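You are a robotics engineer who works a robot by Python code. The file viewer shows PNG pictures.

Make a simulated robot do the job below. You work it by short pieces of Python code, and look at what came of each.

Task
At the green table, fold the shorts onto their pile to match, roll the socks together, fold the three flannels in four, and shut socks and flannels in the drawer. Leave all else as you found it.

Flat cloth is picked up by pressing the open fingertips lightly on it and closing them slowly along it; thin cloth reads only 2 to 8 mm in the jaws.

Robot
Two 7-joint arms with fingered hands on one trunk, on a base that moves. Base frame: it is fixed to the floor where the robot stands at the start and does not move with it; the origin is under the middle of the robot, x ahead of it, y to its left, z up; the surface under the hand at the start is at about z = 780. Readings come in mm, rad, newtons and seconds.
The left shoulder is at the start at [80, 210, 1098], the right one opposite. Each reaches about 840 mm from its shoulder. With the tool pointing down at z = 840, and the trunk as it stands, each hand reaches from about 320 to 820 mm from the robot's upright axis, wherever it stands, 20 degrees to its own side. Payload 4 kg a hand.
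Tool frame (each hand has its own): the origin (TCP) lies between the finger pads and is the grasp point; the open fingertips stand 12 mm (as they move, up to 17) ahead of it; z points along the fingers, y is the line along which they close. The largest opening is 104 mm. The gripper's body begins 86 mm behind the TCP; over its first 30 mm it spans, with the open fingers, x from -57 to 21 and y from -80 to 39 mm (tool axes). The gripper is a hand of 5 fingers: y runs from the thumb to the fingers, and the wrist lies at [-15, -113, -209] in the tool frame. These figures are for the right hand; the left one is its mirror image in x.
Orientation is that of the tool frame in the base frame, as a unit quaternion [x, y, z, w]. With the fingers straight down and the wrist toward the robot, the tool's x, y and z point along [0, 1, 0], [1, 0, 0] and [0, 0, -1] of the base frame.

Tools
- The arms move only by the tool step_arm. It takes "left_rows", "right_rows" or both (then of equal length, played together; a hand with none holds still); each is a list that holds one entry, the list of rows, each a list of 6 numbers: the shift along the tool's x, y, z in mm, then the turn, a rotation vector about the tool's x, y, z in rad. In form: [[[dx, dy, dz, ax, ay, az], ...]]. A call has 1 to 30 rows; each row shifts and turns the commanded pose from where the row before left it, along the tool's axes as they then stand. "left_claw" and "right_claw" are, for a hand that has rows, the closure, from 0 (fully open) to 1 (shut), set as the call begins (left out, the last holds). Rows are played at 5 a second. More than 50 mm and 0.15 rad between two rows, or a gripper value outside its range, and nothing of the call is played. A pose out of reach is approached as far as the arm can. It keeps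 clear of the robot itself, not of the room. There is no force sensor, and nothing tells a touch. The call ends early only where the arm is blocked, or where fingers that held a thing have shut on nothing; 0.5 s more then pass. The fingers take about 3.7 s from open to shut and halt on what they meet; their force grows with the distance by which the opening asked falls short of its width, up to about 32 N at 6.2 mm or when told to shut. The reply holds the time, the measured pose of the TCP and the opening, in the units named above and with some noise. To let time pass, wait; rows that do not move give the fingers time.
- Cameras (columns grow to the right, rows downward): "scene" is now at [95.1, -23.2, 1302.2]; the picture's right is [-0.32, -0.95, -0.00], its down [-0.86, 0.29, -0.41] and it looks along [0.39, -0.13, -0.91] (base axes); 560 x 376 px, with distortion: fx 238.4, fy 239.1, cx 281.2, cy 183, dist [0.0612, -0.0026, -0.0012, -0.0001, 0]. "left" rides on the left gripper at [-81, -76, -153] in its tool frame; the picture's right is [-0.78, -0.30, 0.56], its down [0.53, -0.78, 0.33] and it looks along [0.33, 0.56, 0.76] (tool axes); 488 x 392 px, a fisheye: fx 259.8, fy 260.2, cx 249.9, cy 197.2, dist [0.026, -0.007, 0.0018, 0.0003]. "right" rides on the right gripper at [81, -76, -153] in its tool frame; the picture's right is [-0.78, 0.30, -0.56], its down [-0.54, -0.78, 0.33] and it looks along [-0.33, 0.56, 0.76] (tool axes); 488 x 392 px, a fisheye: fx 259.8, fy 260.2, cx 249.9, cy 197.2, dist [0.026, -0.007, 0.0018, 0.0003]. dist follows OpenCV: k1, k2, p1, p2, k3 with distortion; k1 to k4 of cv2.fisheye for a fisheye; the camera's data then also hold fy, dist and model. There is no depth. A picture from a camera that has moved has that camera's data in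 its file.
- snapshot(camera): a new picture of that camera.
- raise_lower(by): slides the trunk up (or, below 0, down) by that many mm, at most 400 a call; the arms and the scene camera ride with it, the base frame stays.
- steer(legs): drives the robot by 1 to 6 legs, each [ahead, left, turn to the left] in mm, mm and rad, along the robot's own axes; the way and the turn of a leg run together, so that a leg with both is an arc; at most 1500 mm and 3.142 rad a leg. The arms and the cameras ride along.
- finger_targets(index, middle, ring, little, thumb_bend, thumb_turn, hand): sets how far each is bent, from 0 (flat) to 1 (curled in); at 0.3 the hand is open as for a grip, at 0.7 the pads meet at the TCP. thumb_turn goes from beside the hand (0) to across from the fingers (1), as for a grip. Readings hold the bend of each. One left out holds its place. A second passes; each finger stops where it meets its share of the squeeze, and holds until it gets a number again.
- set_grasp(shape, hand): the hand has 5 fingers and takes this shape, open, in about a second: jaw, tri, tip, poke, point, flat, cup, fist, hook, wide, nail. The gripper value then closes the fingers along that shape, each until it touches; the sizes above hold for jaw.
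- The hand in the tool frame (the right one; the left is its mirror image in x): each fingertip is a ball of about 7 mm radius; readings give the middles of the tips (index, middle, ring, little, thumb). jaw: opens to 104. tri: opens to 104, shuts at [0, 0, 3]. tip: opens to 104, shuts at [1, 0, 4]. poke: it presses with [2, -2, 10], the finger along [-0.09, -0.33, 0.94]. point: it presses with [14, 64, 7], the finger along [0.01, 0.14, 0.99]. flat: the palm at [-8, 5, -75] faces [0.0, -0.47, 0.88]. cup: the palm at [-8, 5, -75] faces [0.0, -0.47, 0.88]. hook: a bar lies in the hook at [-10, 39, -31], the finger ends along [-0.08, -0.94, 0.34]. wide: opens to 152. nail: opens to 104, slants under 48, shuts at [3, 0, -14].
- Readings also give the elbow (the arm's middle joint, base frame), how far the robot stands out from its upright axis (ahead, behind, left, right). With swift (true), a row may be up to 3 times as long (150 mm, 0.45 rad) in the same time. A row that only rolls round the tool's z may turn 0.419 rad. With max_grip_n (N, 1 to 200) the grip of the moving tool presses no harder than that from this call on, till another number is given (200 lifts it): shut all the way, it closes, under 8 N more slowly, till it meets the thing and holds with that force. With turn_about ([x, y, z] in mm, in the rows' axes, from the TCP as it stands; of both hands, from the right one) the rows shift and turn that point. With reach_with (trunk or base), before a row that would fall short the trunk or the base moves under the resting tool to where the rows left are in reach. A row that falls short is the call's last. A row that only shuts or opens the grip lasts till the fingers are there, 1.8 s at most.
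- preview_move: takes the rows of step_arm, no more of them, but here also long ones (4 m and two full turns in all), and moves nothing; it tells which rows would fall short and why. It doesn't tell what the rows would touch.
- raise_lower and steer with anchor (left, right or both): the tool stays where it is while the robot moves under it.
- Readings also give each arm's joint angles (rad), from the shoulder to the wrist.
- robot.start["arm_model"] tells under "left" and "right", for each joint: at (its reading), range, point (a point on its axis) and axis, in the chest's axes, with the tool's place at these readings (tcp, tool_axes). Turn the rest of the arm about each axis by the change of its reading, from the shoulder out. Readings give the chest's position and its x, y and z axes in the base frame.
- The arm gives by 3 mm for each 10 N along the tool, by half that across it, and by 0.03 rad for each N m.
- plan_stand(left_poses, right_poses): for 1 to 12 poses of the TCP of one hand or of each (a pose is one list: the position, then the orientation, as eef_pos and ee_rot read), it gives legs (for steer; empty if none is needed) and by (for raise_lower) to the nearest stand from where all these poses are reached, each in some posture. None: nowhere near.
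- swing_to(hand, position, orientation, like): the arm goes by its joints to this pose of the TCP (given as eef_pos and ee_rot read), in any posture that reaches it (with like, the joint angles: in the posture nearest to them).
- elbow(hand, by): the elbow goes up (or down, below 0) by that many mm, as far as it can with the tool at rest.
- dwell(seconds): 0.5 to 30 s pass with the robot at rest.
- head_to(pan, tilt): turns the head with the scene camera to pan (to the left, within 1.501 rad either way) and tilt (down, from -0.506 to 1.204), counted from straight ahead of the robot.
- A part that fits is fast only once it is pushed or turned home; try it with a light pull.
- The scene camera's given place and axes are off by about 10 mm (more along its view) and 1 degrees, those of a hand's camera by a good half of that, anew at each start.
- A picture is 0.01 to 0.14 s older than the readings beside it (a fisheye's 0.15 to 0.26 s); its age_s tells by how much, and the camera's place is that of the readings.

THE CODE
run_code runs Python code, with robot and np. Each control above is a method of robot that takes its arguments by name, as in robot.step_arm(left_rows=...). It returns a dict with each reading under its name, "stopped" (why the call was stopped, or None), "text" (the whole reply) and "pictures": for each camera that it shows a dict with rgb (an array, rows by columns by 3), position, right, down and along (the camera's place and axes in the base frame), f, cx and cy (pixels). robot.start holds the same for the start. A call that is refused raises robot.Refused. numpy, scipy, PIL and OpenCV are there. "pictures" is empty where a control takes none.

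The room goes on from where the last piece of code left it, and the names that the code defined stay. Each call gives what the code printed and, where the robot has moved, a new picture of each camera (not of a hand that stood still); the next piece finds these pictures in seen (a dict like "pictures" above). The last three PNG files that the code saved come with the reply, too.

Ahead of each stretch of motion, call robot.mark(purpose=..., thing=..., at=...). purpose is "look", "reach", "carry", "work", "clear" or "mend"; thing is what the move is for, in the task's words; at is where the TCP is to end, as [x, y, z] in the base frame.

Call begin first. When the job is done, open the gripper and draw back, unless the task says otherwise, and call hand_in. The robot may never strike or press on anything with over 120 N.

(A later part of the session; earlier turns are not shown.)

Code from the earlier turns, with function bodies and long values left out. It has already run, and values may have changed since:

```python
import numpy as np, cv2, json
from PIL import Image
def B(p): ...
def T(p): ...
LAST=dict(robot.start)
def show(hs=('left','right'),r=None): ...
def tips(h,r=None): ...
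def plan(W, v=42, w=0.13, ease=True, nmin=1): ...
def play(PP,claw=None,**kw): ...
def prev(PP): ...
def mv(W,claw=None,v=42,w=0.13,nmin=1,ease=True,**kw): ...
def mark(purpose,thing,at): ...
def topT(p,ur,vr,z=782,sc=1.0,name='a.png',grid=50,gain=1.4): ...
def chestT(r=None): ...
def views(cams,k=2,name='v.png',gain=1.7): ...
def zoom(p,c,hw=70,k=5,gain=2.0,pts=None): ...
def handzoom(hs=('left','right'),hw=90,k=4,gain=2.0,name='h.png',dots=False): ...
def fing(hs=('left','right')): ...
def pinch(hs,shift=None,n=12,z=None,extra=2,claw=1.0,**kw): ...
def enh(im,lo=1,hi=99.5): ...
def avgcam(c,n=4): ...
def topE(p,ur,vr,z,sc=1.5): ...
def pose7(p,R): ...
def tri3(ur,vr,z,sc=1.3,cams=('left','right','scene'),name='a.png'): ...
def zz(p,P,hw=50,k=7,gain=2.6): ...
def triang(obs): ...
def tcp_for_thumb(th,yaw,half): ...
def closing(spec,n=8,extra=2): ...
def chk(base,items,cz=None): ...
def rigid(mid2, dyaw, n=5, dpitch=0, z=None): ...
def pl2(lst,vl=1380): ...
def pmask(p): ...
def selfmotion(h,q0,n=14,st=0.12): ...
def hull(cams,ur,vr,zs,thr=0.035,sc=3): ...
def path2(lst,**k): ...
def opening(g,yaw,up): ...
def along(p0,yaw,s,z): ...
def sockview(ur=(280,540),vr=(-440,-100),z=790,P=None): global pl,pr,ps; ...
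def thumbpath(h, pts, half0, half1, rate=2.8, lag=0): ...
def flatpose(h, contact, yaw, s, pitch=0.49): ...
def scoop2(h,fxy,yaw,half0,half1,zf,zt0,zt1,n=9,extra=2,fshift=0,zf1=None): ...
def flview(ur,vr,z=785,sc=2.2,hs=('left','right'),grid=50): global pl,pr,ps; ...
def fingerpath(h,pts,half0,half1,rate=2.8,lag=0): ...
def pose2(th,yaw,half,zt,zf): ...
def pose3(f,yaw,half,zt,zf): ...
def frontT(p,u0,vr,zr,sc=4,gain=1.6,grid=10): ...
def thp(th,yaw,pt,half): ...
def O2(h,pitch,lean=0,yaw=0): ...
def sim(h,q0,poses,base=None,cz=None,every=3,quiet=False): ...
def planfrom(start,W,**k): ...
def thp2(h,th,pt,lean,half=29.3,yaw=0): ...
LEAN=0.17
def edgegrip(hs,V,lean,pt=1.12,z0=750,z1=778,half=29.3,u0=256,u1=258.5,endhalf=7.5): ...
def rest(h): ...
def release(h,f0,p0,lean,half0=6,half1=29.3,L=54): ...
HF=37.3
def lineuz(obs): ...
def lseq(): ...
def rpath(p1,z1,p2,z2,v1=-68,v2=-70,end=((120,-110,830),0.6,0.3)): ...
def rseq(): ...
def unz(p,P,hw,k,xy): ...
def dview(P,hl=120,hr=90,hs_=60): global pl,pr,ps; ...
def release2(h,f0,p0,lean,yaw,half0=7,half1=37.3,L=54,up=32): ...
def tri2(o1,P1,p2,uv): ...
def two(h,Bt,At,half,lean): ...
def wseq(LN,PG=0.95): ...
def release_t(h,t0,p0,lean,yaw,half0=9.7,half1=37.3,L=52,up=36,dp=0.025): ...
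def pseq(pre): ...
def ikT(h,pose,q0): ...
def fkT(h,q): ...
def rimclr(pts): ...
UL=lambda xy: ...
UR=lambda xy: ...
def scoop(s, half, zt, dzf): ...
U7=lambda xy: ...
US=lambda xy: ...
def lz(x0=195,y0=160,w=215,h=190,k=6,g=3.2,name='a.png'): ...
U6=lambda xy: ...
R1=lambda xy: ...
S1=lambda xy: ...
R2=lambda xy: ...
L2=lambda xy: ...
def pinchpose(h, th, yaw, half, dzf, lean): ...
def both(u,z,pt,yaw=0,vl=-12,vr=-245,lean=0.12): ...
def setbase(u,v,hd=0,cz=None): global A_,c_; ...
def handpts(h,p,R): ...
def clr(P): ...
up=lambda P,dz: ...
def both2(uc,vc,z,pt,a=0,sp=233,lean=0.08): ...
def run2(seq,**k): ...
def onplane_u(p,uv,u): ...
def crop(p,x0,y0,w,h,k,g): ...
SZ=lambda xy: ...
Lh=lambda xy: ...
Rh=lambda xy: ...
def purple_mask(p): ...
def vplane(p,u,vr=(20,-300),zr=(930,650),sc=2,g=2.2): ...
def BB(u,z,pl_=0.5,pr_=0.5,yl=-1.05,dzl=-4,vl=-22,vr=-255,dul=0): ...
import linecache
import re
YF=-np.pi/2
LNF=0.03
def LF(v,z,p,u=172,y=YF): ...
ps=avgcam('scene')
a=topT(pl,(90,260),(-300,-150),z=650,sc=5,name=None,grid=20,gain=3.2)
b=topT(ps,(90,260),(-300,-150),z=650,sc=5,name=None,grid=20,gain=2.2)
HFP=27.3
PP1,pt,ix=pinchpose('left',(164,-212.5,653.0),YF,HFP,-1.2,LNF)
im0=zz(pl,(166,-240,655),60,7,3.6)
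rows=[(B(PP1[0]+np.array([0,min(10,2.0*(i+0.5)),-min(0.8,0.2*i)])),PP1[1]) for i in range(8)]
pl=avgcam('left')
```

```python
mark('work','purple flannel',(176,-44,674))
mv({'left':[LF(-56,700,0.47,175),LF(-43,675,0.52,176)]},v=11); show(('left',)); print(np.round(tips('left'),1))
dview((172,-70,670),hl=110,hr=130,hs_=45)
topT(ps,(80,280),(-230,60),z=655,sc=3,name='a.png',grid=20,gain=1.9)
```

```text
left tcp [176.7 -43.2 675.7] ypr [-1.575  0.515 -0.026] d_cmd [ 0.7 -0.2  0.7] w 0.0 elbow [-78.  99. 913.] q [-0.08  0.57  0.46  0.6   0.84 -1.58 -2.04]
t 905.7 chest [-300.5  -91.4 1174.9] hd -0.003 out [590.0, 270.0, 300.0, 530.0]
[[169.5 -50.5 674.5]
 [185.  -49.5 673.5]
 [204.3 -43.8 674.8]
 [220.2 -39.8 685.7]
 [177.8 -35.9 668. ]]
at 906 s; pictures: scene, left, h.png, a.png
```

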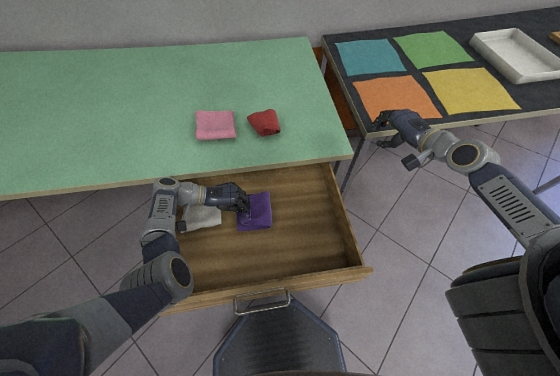

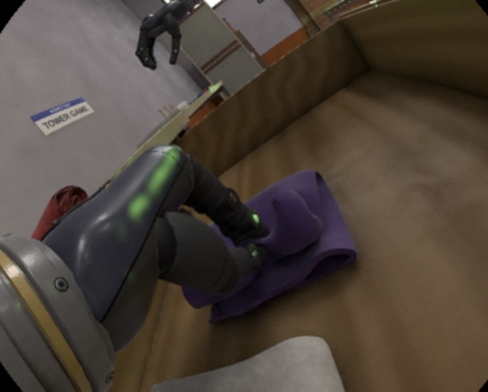

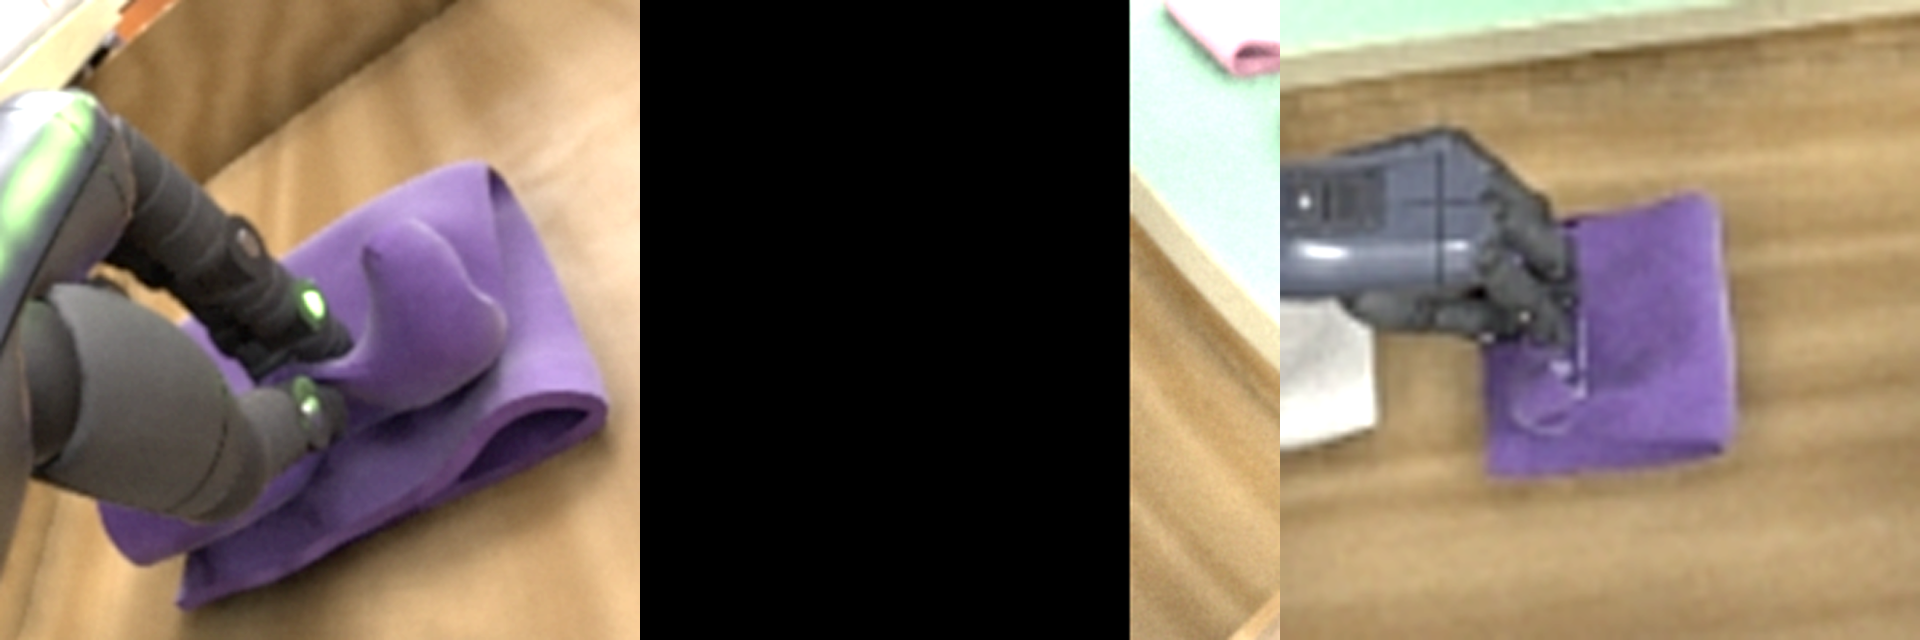

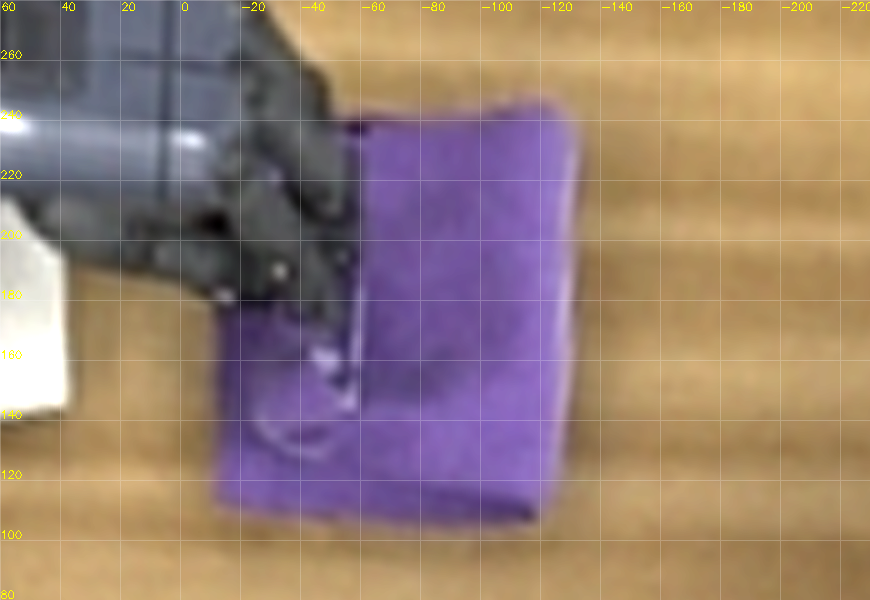

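```python
t0=np.array([171.5,-38,667.5])
rl=release_t('left',t0,0.52,LNF,YF,half0=9,half1=32.3,L=44,up=40,dp=0.03)
print([np.round(T(p+R@np.array([-6,min(32.3,9+2.8*(i+0.5)),4]))).tolist() for i,(p,R) in enumerate(rl)])
print([round(clr(handpts('left',T(p),R)[18:])) for p,R in rl])
if prev({'left':rl}):
    mark('clear','purple flannel',T(rl[-1][0]))
    play({'left':rl},{'left':1-50/104}); show(('left',))
    dview((172,-70,670),hl=110,hr=130,hs_=45)
    topT(ps,(80,280),(-230,60),z=655,sc=3,name='a.png',grid=20,gain=1.9)
```

```text
[[165.0, -57.0, 677.0], [165.0, -61.0, 680.0], [165.0, -65.0, 683.0], [165.0, -66.0, 685.0], [165.0, -67.0, 687.0], [165.0, -67.0, 688.0], [165.0, -66.0, 689.0], [165.0, -65.0, 691.0], [165.0, -64.0, 695.0], [165.0, -60.0, 701.0], [165.0, -57.0, 711.0], [165.0, -56.0, 724.0]]
[33, 34, 36, 37, 42, 47, 52, 58, 66, 77, 89, 100]
every row is in reach
left tcp [171.3 -25.  719.4] ypr [-1.571  0.276 -0.029] d_cmd [-0.3 -0.7  0.3] w 50.4 elbow [-106.   91.  899.] q [-0.17  0.47  0.39  1.03  0.73 -1.66 -1.73]
t 908.4 chest [-300.5  -91.5 1174.9] hd -0.003 out [590.0, 270.0, 280.0, 530.0]
at 908 s; pictures: scene, left, h.png, a.png
```

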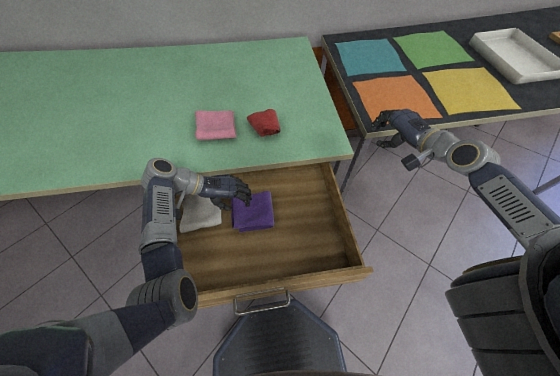

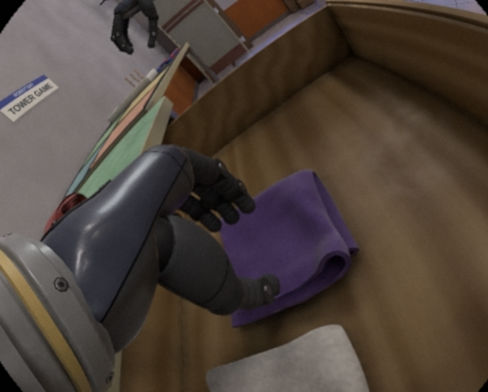

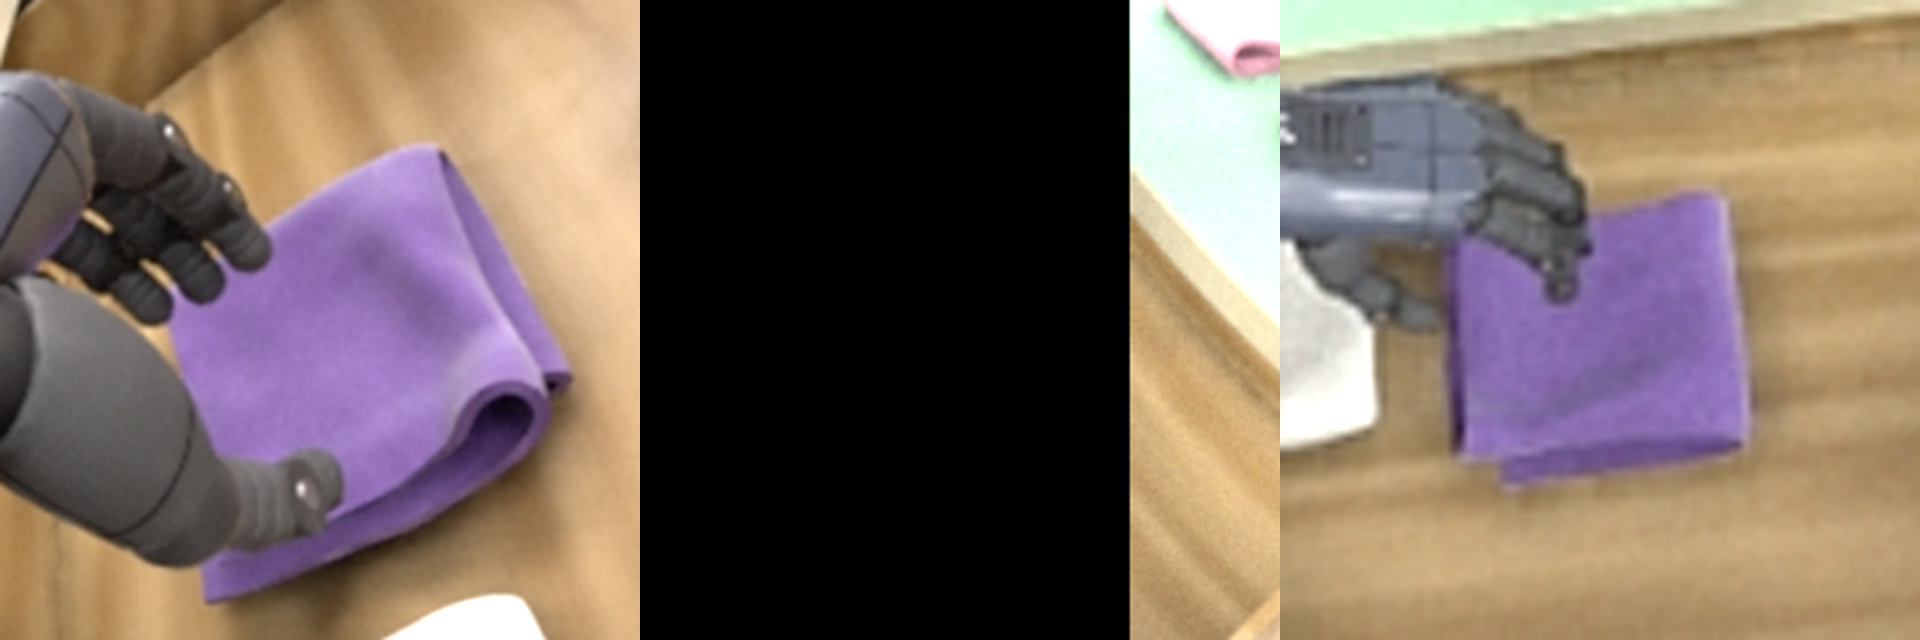

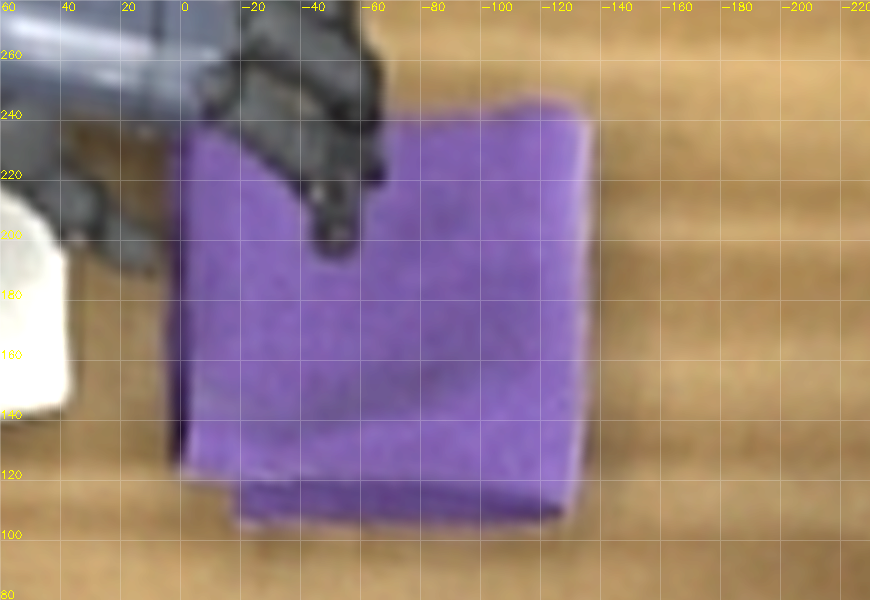

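```python
pl=avgcam('left',8); pr=avgcam('right',12); ps=avgcam('scene',10)
P=(435,-145,798)
Image.fromarray(np.hstack([zz(pr,P,45,8,3.2),zz(pl,P,45,8,3.2)])).save('h.png')
topT(ps,(250,560),(-260,130),z=800,sc=3,name='a.png',grid=20,gain=1.7)
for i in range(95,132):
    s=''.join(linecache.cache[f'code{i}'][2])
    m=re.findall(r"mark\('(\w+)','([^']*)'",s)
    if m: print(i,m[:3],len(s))
```

```text
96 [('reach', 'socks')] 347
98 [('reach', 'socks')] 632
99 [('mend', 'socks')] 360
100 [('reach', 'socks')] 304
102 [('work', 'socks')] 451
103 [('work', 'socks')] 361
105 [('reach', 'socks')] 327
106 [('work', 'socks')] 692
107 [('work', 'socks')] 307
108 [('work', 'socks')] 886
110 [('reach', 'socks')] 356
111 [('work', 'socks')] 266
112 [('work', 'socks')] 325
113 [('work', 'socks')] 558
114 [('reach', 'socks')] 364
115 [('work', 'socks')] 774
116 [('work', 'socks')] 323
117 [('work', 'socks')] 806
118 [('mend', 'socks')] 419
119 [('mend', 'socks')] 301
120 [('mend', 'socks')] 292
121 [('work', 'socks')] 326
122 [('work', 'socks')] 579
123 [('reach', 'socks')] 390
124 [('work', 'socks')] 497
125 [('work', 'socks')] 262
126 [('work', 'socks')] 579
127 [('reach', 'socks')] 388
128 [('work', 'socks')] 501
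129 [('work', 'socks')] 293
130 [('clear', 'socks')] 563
at 908 s; pictures: h.png, a.png
```

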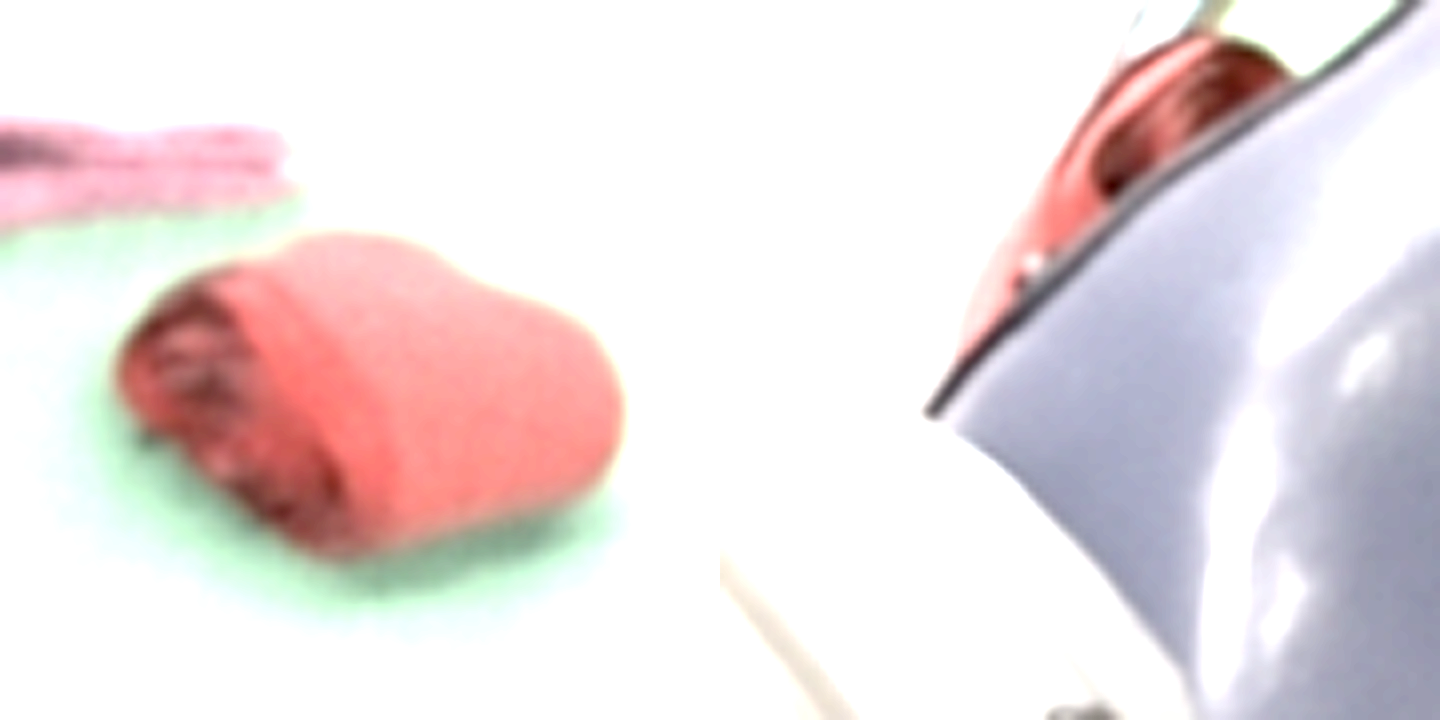

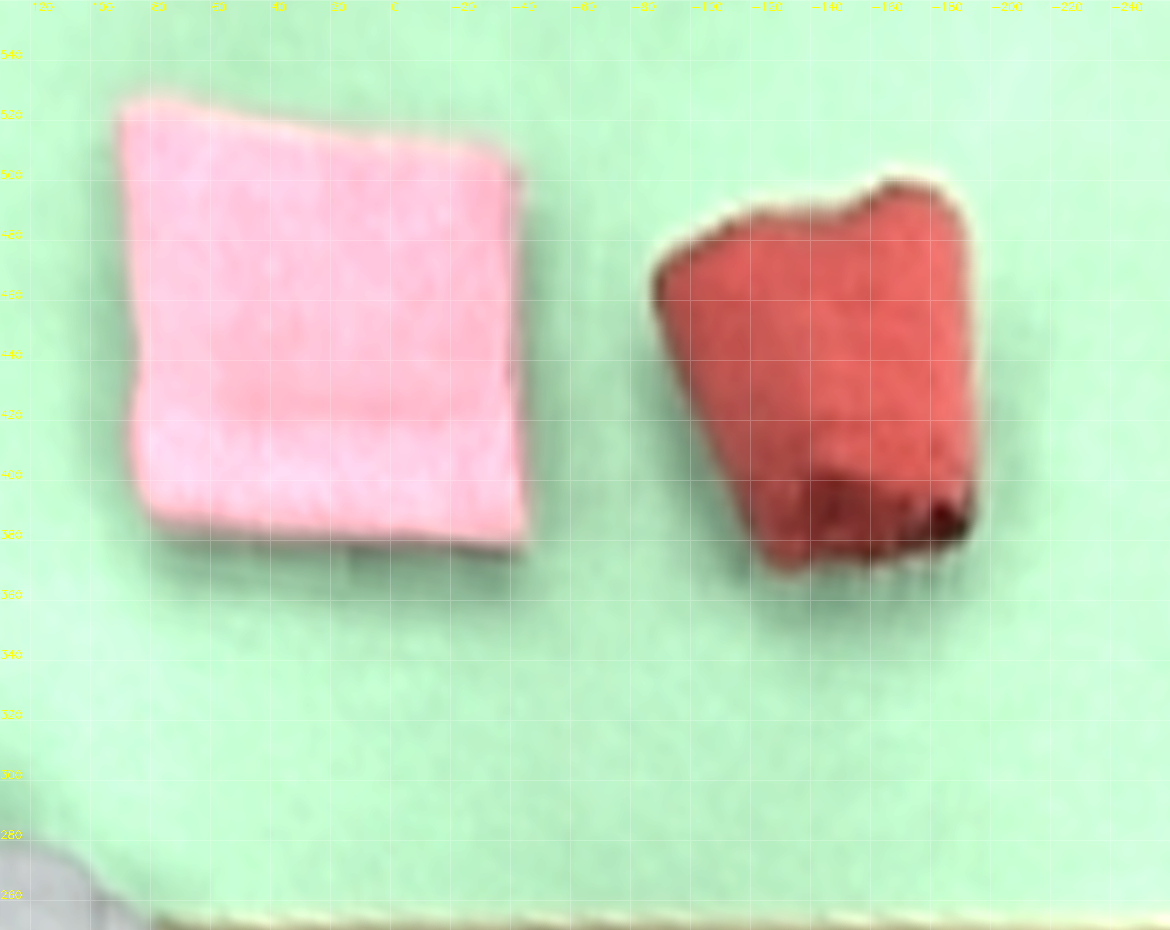

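```python
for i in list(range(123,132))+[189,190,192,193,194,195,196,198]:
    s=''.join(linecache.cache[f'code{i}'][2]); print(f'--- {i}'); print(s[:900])
Image.fromarray(zz(pr,(420,-150,798),36,13,2.2)).save('h.png')
```

```text
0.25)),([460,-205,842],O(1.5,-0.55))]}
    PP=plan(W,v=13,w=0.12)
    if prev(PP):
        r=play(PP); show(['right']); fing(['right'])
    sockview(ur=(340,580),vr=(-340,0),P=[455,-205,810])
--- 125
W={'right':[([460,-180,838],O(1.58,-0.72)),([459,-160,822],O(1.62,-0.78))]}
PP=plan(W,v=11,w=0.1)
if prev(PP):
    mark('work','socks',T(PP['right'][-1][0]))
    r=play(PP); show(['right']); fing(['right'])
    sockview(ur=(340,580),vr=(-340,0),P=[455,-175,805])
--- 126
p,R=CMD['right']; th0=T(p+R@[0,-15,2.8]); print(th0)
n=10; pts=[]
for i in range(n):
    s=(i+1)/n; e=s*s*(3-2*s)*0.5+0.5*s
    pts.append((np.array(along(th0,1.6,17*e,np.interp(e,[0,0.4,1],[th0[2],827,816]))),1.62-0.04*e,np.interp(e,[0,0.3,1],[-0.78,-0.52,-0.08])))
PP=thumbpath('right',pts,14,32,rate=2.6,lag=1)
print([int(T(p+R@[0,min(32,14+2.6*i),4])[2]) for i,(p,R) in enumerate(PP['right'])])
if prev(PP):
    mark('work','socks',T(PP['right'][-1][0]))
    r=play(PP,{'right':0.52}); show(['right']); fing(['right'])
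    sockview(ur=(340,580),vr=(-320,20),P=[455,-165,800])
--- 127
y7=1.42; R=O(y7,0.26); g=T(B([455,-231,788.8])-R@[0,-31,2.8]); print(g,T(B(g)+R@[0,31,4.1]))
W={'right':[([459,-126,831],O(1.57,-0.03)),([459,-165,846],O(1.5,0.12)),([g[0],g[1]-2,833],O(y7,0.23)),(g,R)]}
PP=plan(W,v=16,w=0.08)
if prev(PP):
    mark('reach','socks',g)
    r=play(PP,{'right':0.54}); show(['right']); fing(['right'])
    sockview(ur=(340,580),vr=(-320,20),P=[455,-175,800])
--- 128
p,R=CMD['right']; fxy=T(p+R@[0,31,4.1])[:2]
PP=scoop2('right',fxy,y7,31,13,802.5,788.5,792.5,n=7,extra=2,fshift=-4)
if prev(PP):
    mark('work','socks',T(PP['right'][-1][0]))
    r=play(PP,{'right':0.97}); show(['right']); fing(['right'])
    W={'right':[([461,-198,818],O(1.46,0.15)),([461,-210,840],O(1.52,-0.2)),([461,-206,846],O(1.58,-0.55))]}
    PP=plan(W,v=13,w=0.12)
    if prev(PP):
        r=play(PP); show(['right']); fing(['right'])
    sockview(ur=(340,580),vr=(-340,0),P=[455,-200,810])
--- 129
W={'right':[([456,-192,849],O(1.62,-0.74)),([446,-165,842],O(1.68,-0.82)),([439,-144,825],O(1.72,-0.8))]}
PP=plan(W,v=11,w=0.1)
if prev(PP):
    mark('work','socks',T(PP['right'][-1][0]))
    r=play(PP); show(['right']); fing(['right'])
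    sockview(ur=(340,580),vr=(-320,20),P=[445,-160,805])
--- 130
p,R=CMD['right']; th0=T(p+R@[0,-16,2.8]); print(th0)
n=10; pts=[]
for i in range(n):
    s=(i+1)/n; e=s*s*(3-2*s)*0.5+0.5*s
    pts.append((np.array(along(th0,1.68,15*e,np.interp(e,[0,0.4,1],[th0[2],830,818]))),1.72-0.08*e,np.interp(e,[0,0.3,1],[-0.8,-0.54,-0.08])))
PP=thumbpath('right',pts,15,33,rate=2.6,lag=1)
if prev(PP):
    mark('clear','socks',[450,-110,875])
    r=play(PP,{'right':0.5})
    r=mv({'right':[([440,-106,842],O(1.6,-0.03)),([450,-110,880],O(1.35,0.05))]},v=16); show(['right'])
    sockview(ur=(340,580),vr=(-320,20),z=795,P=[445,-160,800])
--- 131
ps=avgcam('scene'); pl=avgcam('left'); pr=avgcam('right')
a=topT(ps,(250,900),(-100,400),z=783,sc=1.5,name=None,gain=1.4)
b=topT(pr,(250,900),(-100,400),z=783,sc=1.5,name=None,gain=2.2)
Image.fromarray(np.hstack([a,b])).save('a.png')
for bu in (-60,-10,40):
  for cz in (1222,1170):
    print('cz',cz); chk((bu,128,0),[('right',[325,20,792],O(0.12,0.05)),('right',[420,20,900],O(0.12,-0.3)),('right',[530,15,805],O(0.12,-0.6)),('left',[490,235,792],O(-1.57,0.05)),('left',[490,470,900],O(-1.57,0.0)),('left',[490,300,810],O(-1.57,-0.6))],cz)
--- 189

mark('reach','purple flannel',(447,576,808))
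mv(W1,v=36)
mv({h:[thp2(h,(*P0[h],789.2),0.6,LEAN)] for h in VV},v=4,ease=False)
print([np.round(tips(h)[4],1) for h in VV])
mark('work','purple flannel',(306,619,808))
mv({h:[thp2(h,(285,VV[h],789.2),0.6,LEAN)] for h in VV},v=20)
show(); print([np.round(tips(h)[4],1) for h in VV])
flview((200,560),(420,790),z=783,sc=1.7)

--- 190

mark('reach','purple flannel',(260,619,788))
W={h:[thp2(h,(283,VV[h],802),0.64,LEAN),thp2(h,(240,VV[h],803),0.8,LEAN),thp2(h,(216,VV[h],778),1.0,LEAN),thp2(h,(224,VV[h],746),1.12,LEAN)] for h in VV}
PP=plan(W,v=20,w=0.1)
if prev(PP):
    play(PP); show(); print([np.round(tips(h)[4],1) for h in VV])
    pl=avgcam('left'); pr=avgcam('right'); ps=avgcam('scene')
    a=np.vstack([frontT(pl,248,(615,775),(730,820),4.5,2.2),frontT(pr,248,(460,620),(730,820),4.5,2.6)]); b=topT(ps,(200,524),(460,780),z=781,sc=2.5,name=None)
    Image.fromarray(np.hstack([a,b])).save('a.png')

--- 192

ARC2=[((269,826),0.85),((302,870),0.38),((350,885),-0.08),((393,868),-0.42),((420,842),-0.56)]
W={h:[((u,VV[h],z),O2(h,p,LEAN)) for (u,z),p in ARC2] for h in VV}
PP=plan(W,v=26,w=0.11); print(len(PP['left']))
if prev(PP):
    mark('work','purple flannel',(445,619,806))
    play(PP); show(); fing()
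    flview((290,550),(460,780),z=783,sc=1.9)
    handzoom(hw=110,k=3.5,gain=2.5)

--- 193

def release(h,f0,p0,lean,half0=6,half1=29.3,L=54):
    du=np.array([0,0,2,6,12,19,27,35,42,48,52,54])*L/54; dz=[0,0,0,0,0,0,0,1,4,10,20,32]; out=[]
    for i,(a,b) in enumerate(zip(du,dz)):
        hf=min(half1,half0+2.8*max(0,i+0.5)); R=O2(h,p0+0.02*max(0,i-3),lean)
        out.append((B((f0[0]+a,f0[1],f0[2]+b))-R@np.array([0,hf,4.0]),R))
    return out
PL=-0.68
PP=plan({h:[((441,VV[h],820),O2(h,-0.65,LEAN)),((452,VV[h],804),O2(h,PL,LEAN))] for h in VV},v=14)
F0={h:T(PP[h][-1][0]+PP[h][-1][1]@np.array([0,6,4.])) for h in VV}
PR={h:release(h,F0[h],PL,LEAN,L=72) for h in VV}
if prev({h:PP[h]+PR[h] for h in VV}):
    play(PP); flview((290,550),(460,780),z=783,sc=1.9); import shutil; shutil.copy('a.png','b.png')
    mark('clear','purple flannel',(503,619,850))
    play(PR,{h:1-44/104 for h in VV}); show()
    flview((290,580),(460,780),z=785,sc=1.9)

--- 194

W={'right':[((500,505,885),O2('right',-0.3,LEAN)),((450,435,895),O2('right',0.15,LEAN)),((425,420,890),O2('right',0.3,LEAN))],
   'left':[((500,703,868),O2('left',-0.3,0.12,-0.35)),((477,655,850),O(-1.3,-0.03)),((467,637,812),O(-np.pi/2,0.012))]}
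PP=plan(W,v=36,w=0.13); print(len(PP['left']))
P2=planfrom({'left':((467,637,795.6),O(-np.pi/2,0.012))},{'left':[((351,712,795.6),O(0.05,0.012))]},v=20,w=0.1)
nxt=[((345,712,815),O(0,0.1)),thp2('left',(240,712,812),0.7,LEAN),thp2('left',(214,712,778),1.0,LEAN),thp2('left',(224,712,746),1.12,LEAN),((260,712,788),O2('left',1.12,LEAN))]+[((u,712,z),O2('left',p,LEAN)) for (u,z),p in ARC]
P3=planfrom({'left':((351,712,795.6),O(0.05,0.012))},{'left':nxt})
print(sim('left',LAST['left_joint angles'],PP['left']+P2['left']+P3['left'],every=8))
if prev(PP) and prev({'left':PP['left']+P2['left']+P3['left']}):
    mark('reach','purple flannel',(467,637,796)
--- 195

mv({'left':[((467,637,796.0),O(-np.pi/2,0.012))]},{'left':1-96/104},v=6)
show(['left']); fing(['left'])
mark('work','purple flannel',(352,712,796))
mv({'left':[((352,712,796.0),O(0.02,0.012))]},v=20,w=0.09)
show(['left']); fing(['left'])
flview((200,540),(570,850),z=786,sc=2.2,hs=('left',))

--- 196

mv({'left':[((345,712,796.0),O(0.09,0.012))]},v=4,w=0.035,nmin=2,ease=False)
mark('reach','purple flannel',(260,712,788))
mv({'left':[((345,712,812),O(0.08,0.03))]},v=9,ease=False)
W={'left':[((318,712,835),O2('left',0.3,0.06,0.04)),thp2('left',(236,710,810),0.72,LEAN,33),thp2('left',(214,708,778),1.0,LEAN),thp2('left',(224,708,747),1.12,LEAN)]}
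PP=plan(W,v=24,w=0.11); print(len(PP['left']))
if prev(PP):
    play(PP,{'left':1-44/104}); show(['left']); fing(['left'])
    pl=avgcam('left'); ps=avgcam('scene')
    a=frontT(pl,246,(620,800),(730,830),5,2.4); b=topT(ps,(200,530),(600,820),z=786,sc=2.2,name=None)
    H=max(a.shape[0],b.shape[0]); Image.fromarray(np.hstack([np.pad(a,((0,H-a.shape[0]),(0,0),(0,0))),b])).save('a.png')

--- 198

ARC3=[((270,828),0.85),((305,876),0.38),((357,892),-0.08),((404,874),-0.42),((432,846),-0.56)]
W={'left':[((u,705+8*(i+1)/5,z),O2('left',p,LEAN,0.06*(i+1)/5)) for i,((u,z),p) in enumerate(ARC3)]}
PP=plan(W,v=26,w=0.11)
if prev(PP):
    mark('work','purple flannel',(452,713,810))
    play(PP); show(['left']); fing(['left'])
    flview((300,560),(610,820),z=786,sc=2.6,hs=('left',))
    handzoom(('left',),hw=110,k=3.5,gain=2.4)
at 908 s; pictures: h.png
```

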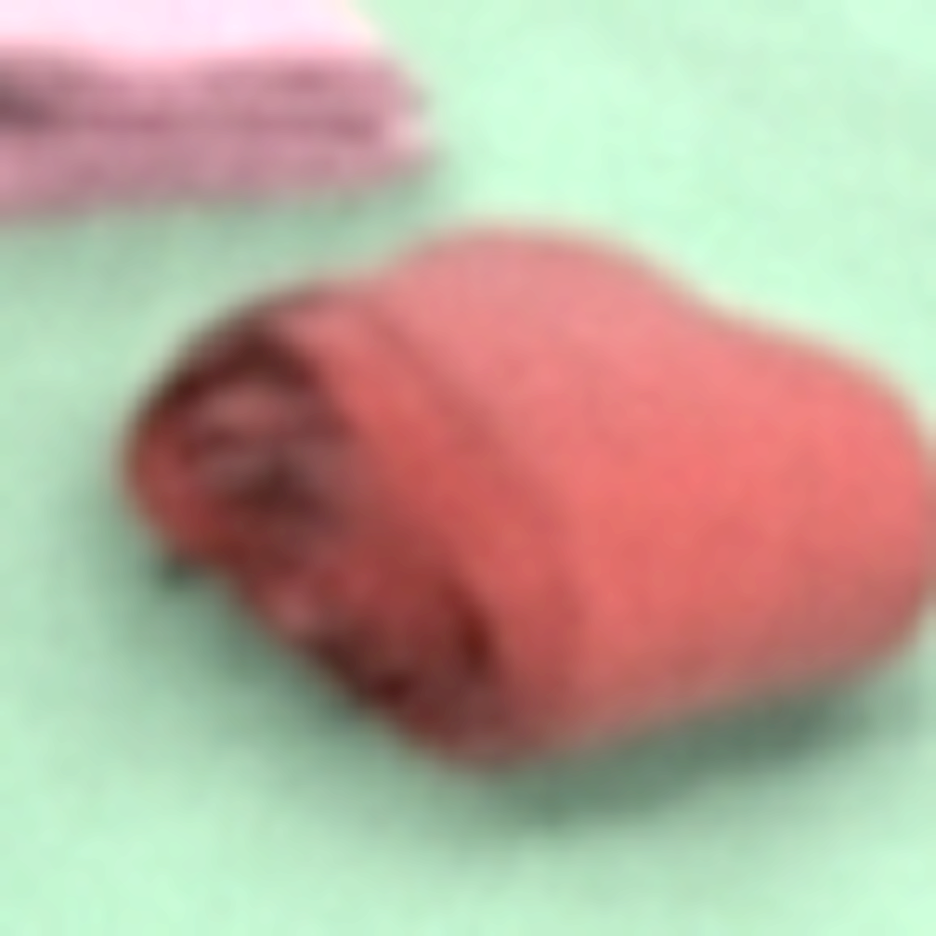

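```python
print(LEAN,HF)
HS=47.3
W={'left':[((160,0,800),O2('left',0.3,0.03,-1.45)),((170,110,870),O2('left',0.45,0.05,-1.2)),((200,210,885),O2('left',0.55,0.05,-1.0))],
   'right':[((320,-370,890),O2('right',0.58,0.12,0.1)),thp2('right',(400,-220,865),0.6,LEAN,HS),thp2('right',(432,-152,842),0.6,LEAN,HS)]}
PA=plan(W,v=38)
nxt=[thp2('right',(432,-152,812),0.6,LEAN,HS),thp2('right',(276,-152,812),0.6,LEAN,HS),thp2('right',(268,-152,838),0.62,LEAN,HS),thp2('right',(222,-152,836),0.76,LEAN,HS),thp2('right',(196,-152,792),0.92,LEAN,HS),thp2('right',(214,-152,756),1.0,LEAN,HS),thp2('right',(253,-152,760),1.0,LEAN,HS),((265,-152,800),O2('right',1.0,LEAN)),((230,-140,850),O2('right',0.9,LEAN,0.1)),((110,-40,830),O2('right',0.7,0.08,1.0)),((60,50,740),O2('right',0.65,0.05,1.5)),((60,20,678),O2('right',0.62,0.05,1.57))]
P3=planfrom({'right':W['right'][-1]},{'right':nxt})
print(sim('right',LAST['right_joint angles'],PA['right']+P3['right'],every=3)[1:])
print([round(clr(handpts('right',T(p),R)[18:])) for p,R in P3['right']])
prev(PA); prev({'right':PA['right']+P3['right']})
```

```text
0.17 37.3
   right 2 [ 299. -393.  889.] [-1.79 -0.89  1.59  1.57  0.94 -0.36  0.04] el [-193. -531.  985.] e 0.1 m 0.08
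   right 5 [ 369. -314.  892.] [-1.84 -0.82  1.61  1.53  0.3  -0.3   0.67] el [-180. -536.  993.] e 108.7 m 0.03
   right 8 [ 432. -230.  894.] [-1.84 -0.86  1.51  1.52 -0.45 -0.35  1.52] el [-190. -502.  954.] e 229.3 m 0.03
   right 11 [ 466. -162.  876.] [-1.84 -0.7   1.54  1.5  -0.81 -0.35  1.69] el [-201. -460.  922.] e 300.0 m 0.03
   right 14 [ 444. -152.  841.] [-1.84 -0.55  1.55  1.48 -0.95 -0.31  1.69] el [-211. -422.  901.] e 265.6 m 0.03
   right 17 [ 319. -152.  841.] [-0.99  0.36  0.93  1.48 -0.09 -0.44 -0.06] el [-185. -213.  890.] e 0.0 m 0.87
   right 20 [ 228. -152.  848.] [-1.43 -0.21  0.84  1.67 -1.37 -0.46  1.66] el [-249. -373.  884.] e 0.0 m 0.43
   right 23 [ 253. -150.  810.] [-1.63 -0.13  1.11  1.4  -2.13 -0.43  2.38] el [-238. -350.  879.] e 0.2 m 0.24
   right 26 [ 193. -119.  848.] [-1.44 -0.35  0.86  1.74 -1.25 -0.13  1.6 ] el [-253. -411.  897.] e 0.3 m 0.42
   right 29 [139. -73. 839.] [-1.84 -0.64  1.    1.77 -0.97 -0.02  1.56] el [-191. -485.  940.] e 1.4 m 0.03
   right 32 [ 91.  -9. 814.] [-1.84 -0.29  1.25  1.64 -1.67  0.65  1.91] el [-218. -393.  889.] e 0.0 m 0.03
   right 35 [ 59.  48. 726.] [-1.33  0.35  1.31  1.18 -2.15  1.36  1.38] el [-219. -202.  891.] e 0.1 m 0.54
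   right 37 [ 60.  20. 678.] [-1.11  0.37  1.25  0.98 -2.23  1.43  1.19] el [-194. -200.  893.] e 0.0 m 0.57
(np.float64(0.03), np.float64(307.7))
[138, 129, 136, 145, 164, 195, 178, 117, 60, 78, 79, 109, 117, 121, 127, 133, 139, 142, 141, 128, 105, 80, 60, 41, 34]
right hand would fall short: row 4, 5, 6, 7, 8, 9, 10, 11, 12, 13 (row 4: joint 1 at its end (1 is at the shoulder); short by 16.0 mm and 0.017 rad; another posture of the arm reaches the last pose; with reach_with the robot looks for a place from which the rows are in reach)
right hand would fall short: row 3, 4, 5, 6, 7, 8, 9, 10, 11, 12, 13, 14, 15, 16 (row 3: joint 1 at its end (1 is at the shoulder); short by 16.0 mm and 0.017 rad; another posture of the arm reaches the last pose; with reach_with the robot looks for a place from which the rows are in reach)
at 908 s; pictures: scene
```

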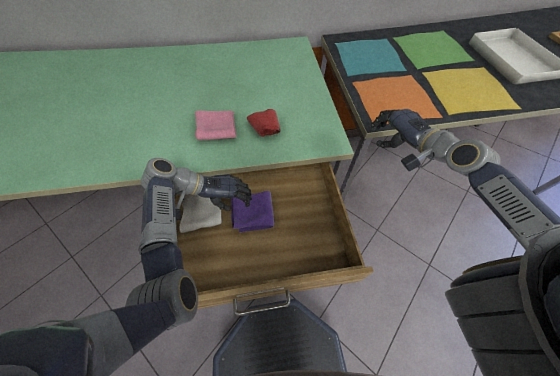

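```python
sm=selfmotion('right',LAST['right_joint angles'],n=30,st=0.15)
for k,L in sm.items():
    print(k)
    for x in L[::3]: print('  ',x)
```

```text
1
   ([-255.0, -538.0, 994.0], [-1.52, -0.92, 1.54, 1.61, 1.51, -0.46, -0.57], 0)
   ([-247.0, -487.0, 941.0], [-1.55, -0.69, 1.79, 1.61, 1.34, -0.69, -0.63], 0)
   ([-226.0, -438.0, 908.0], [-1.68, -0.5, 2.09, 1.61, 1.21, -0.88, -0.71], 0)
   ([-209.0, -407.0, 894.0], [-1.84, -0.41, 2.34, 1.61, 1.13, -0.99, -0.77], 0)
   ([-209.0, -407.0, 894.0], [-1.84, -0.41, 2.34, 1.61, 1.13, -0.99, -0.77], 0)
   ([-209.0, -407.0, 894.0], [-1.84, -0.41, 2.34, 1.61, 1.13, -0.99, -0.77], 0)
   ([-209.0, -407.0, 894.0], [-1.84, -0.41, 2.34, 1.61, 1.13, -0.99, -0.77], 0)
   ([-209.0, -407.0, 894.0], [-1.84, -0.41, 2.34, 1.61, 1.13, -0.99, -0.77], 0)
   ([-209.0, -407.0, 894.0], [-1.84, -0.41, 2.34, 1.61, 1.13, -0.99, -0.77], 0)
   ([-209.0, -407.0, 894.0], [-1.84, -0.41, 2.34, 1.61, 1.13, -0.99, -0.77], 0)
-1
   ([-252.0, -564.0, 1034.0], [-1.54, -1.07, 1.41, 1.61, 1.66, -0.31, -0.58], 0)
   ([-249.0, -572.0, 1049.0], [-1.55, -1.12, 1.36, 1.61, 1.74, -0.26, -0.6], 0)
   ([-249.0, -572.0, 1049.0], [-1.55, -1.12, 1.36, 1.61, 1.74, -0.26, -0.6], 0)
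   ([-249.0, -572.0, 1049.0], [-1.55, -1.12, 1.36, 1.61, 1.74, -0.26, -0.6], 0)
   ([-249.0, -572.0, 1049.0], [-1.55, -1.12, 1.36, 1.61, 1.74, -0.26, -0.6], 0)
   ([-249.0, -572.0, 1049.0], [-1.55, -1.12, 1.36, 1.61, 1.74, -0.26, -0.6], 0)
   ([-249.0, -572.0, 1049.0], [-1.55, -1.12, 1.36, 1.61, 1.74, -0.26, -0.6], 0)
   ([-249.0, -572.0, 1049.0], [-1.55, -1.12, 1.36, 1.61, 1.74, -0.26, -0.6], 0)
   ([-249.0, -572.0, 1049.0], [-1.55, -1.12, 1.36, 1.61, 1.74, -0.26, -0.6], 0)
   ([-249.0, -572.0, 1049.0], [-1.55, -1.12, 1.36, 1.61, 1.74, -0.26, -0.6], 0)
at 908 s; pictures: none, as the robot has not moved
```

```python
c_,A_=chestT()
q0=np.array(LAST['right_joint angles'])
for th in ((432,-152,850),(420,-170,870),(380,-220,890)):
  tg=thp2('right',th,0.6,LEAN,HS)
  for seed in ([-0.4,0.4,0.4,1.4,0,-0.7,0],[-0.1,0.3,0.1,1.4,0.3,-0.7,-0.2],[-0.7,0.5,0.8,1.4,0.1,-0.7,-0.5]):
    qn,e,pts=ikT('right',tg,seed)
    path=[fkT('right',q0+(qn-q0)*s) for s in np.linspace(0,1,15)]
    print(th,np.round(qn,2),round(e,1),np.round(pts[3]),'clr',round(min(clr(handpts('right',p,R)) for p,R,_ in path)),[np.round(path[i][0]).tolist() for i in (3,7,11)])
```

```text
(432, -152, 850) [-0.36  0.79  0.36  0.85 -0.1  -0.36 -0.01] 0.1 [ -37. -223.  951.] clr 0 [[172.0, -425.0, 708.0], [177.0, -251.0, 614.0], [328.0, -126.0, 711.0]]
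(432, -152, 850) [-0.27  0.78  0.16  0.85 -0.13 -0.37  0.17] 0.0 [ -35. -245.  947.] clr 0 [[162.0, -415.0, 698.0], [166.0, -226.0, 609.0], [324.0, -108.0, 714.0]]
(432, -152, 850) [-0.53  0.88  0.82  0.85 -0.03 -0.35 -0.46] 0.1 [ -38. -175.  973.] clr 0 [[193.0, -443.0, 731.0], [202.0, -299.0, 629.0], [337.0, -162.0, 709.0]]
(420, -170, 870) [-0.35  0.75  0.36  0.99 -0.03 -0.46 -0.07] 0.0 [ -46. -229.  943.] clr 0 [[171.0, -417.0, 718.0], [179.0, -249.0, 635.0], [324.0, -137.0, 735.0]]
(420, -170, 870) [-0.23  0.73  0.12  0.99 -0.05 -0.46  0.11] 0.1 [ -43. -256.  939.] clr 0 [[160.0, -408.0, 706.0], [166.0, -223.0, 630.0], [321.0, -118.0, 738.0]]
(420, -170, 870) [-0.55  0.85  0.82  0.99 -0.   -0.46 -0.46] 0.0 [ -46. -176.  966.] clr 0 [[194.0, -433.0, 741.0], [206.0, -293.0, 652.0], [335.0, -171.0, 735.0]]
(380, -220, 890) [-0.29  0.62  0.36  1.27  0.12 -0.63 -0.19] 0.0 [ -73. -248.  920.] clr 0 [[170.0, -410.0, 738.0], [176.0, -262.0, 676.0], [305.0, -178.0, 772.0]]
(380, -220, 890) [-0.14  0.6   0.11  1.27  0.12 -0.62 -0.04] 0.0 [ -72. -277.  916.] clr 0 [[157.0, -403.0, 726.0], [163.0, -239.0, 669.0], [302.0, -161.0, 774.0]]
(380, -220, 890) [-0.55  0.73  0.82  1.27  0.12 -0.66 -0.51] 0.0 [ -69. -189.  942.] clr 0 [[193.0, -419.0, 761.0], [205.0, -295.0, 696.0], [316.0, -205.0, 776.0]]
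at 908 s; pictures: none, as the robot has not moved
```

```python
end=[thp2('right',(432,-152,842),0.6,LEAN,HS)]
c=[[((225,-330,885),O2('right',0.5,0.1,0.05)),((270,-240,885),O2('right',0.5,0.12,0)),thp2('right',(380,-175,860),0.58,LEAN,HS)],
   [((200,-340,885),O2('right',0.4,0.1,0.0)),((240,-240,885),O2('right',0.4,0.12,0)),thp2('right',(380,-175,860),0.55,LEAN,HS)],
   [((250,-350,885),O2('right',0.35,0.08,0.0)),((300,-250,885),O2('right',0.35,0.12,0)),thp2('right',(400,-175,860),0.5,LEAN,HS)],
   [((200,-330,900),O2('right',0.3,0.08,-0.2)),((240,-240,900),O2('right',0.3,0.12,-0.2)),thp2('right',(380,-175,860),0.5,LEAN,HS)]]
for w in c:
    PA=plan({'right':w+end},v=38); prev(PA); print(sim('right',LAST['right_joint angles'],PA['right'],quiet=True)); prev({'right':PA['right']+P3['right']})
    print()
```

```text
right hand would fall short: row 7, 8, 9, 10, 11, 12, 13, 14 (row 7: joint 1 at its end (1 is at the shoulder); short by 35.0 mm and 0.017 rad; another posture of the arm reaches the last pose; with reach_with the robot looks for a place from which the rows are in reach)
(array([-1.8375    , -0.67518249,  1.55105703,  1.4948731 , -0.7994113 ,
       -0.351181  ,  1.66944033]), np.float64(0.03), np.float64(308.7))
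right hand would fall short: row 6, 7, 8, 9, 10, 11, 12, 13, 14, 15, 16, 17 (row 6: joint 1 at its end (1 is at the shoulder); short by 70.0 mm and 0.035 rad; another posture of the arm reaches the last pose; with reach_with the robot looks for a place from which the rows are in reach)

right hand would fall short: row 6, 7, 8, 9, 10, 11, 12, 13, 14 (row 6: joint 1 at its end (1 is at the shoulder); short by 4.0 mm and 0.0 rad; another posture of the arm reaches the last pose; with reach_with the robot looks for a place from which the rows are in reach)
(array([-1.8375    , -0.54421655,  1.69190395,  1.49414907, -0.68599932,
       -0.2560376 ,  1.39674059]), np.float64(0.03), np.float64(303.6))
right hand would fall short: row 5, 6, 7, 8, 9, 10, 11, 12, 13, 14, 15, 16, 17 (row 5: joint 1 at its end (1 is at the shoulder); short by 4.0 mm and 0.0 rad; another posture of the arm reaches the last pose; with reach_with the robot looks for a place from which the rows are in reach)

right hand would fall short: row 4, 5, 6, 7, 8, 9, 10, 11, 12, 13 (row 4: joint 1 at its end (1 is at the shoulder); short by 6.0 mm and 0.0 rad; another posture of the arm reaches the last pose; with reach_with the robot looks for a place from which the rows are in reach)
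(array([-1.8375    , -0.72115154,  1.50230026,  1.48880887, -0.849445  ,
       -0.3795718 ,  1.77147877]), np.float64(0.03), np.float64(308.2))
right hand would fall short: row 3, 4, 5, 6, 7, 8, 9, 10, 11, 12, 13, 14, 15, 16, 25 (row 3: joint 1 at its end (1 is at the shoulder); short by 6.0 mm and 0.017 rad; another posture of the arm reaches the last pose; with reach_with the robot looks for a place from which the rows are in reach)

right hand would fall short: row 5, 6, 7, 8, 9, 10, 11, 12, 13, 14, 15 (row 5: joint 1 at its end (1 is at the shoulder); short by 5.0 mm and 0.0 rad; another posture of the arm reaches the last pose; with reach_with the robot looks for a place from which the rows are in reach)
(array([-1.8375    , -0.55064263,  1.69016104,  1.49421364, -0.65124146,
       -0.26267505,  1.37409492]), np.float64(0.03), np.float64(304.7))
right hand would fall short: row 4, 5, 6, 7, 8, 9, 10, 11, 12, 13, 14, 15, 16, 17 (row 4: joint 1 at its end (1 is at the shoulder); short by 5.0 mm and 0.0 rad; another posture of the arm reaches the last pose; with reach_with the robot looks for a place from which the rows are in reach)
at 908 s; pictures: scene
```

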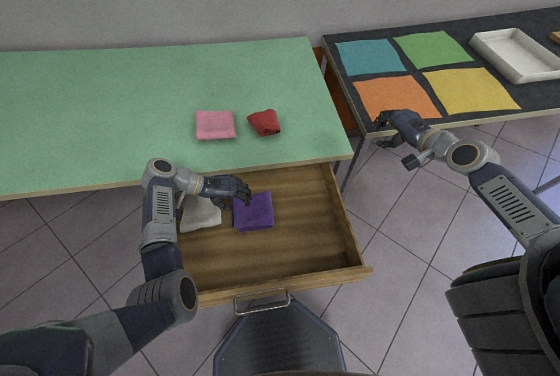

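```python
import itertools
res=[]
for u,v,z,pt,yw in itertools.product((120,170,220),(-260,-180,-100),(850,900),(0.3,0.6),(-0.5,-0.2,0.2)):
    w=[((u,v,z),O2('right',pt,0.1,yw)),thp2('right',(340,-160,865),0.58,LEAN,HS)]
    PA=plan({'right':w+end},v=38); q,m,e=sim('right',LAST['right_joint angles'],PA['right'],quiet=True)
    res.append((e,-m,len(PA['right']),(u,v,z,pt,yw),np.round(q,2).tolist()))
res.sort(key=lambda r:(r[0]>2,r[2],r[1]))
for r in res[:10]: print(r)
```

```text
(np.float64(0.1), np.float64(-0.17), 15, (220, -260, 850, 0.6, -0.5), [-0.4, 0.81, 0.48, 0.83, -0.08, -0.33, -0.13])
(np.float64(0.2), np.float64(-0.16), 15, (220, -260, 850, 0.6, 0.2), [-0.58, 0.93, 1.02, 0.83, 0.05, -0.33, -0.71])
(np.float64(0.1), np.float64(-0.15), 15, (220, -260, 850, 0.6, -0.2), [-0.43, 0.82, 0.54, 0.83, -0.06, -0.33, -0.19])
(np.float64(0.2), np.float64(-0.15), 15, (220, -260, 900, 0.6, -0.5), [-0.46, 0.83, 0.63, 0.83, -0.05, -0.33, -0.28])
(np.float64(0.2), np.float64(-0.14), 15, (220, -260, 900, 0.6, -0.2), [-0.5, 0.86, 0.74, 0.83, -0.02, -0.33, -0.4])
(np.float64(0.3), np.float64(-0.14), 15, (220, -260, 900, 0.6, 0.2), [-0.58, 0.93, 1.01, 0.83, 0.04, -0.33, -0.7])
(np.float64(0.3), np.float64(-0.17), 16, (170, -260, 850, 0.6, 0.2), [-0.47, 0.84, 0.66, 0.83, -0.04, -0.33, -0.31])
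(np.float64(0.3), np.float64(-0.16), 16, (220, -180, 850, 0.6, 0.2), [-0.57, 0.91, 0.95, 0.83, 0.03, -0.33, -0.63])
(np.float64(0.3), np.float64(-0.15), 16, (170, -260, 850, 0.6, -0.2), [-0.25, 0.77, 0.11, 0.83, -0.14, -0.34, 0.21])
(np.float64(0.3), np.float64(-0.15), 16, (170, -260, 900, 0.6, 0.2), [-0.55, 0.89, 0.89, 0.83, 0.01, -0.33, -0.56])
at 908 s; pictures: none, as the robot has not moved
```

```python
for wp in ((220,-260,860,0.6,-0.2),(200,-270,860,0.6,-0.1),(170,-260,860,0.6,-0.2),(170,-260,860,0.7,-0.2)):
    u,v,z,pt,yw=wp
    w=[((u,v,z),O2('right',pt,0.1,yw)),thp2('right',(340,-160,862),0.58,LEAN,HS)]
    PA=plan({'right':w+end},v=38); print(wp); prev(PA); prev({'right':PA['right']+P3['right']})
```

```text
(220, -260, 860, 0.6, -0.2)
every row is in reach
right hand would fall short: row 25 (row 25: joint 1 at its end (1 is at the shoulder); short by 21.0 mm and 0.122 rad; another posture of the arm reaches the last pose; with reach_with the robot looks for a place from which the rows are in reach)
(200, -270, 860, 0.6, -0.1)
every row is in reach
right hand would fall short: row 25 (row 25: joint 1 at its end (1 is at the shoulder); short by 21.0 mm and 0.122 rad; another posture of the arm reaches the last pose; with reach_with the robot looks for a place from which the rows are in reach)
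(170, -260, 860, 0.6, -0.2)
every row is in reach
every row is in reach
(170, -260, 860, 0.7, -0.2)
every row is in reach
every row is in reach
at 908 s; pictures: scene
```

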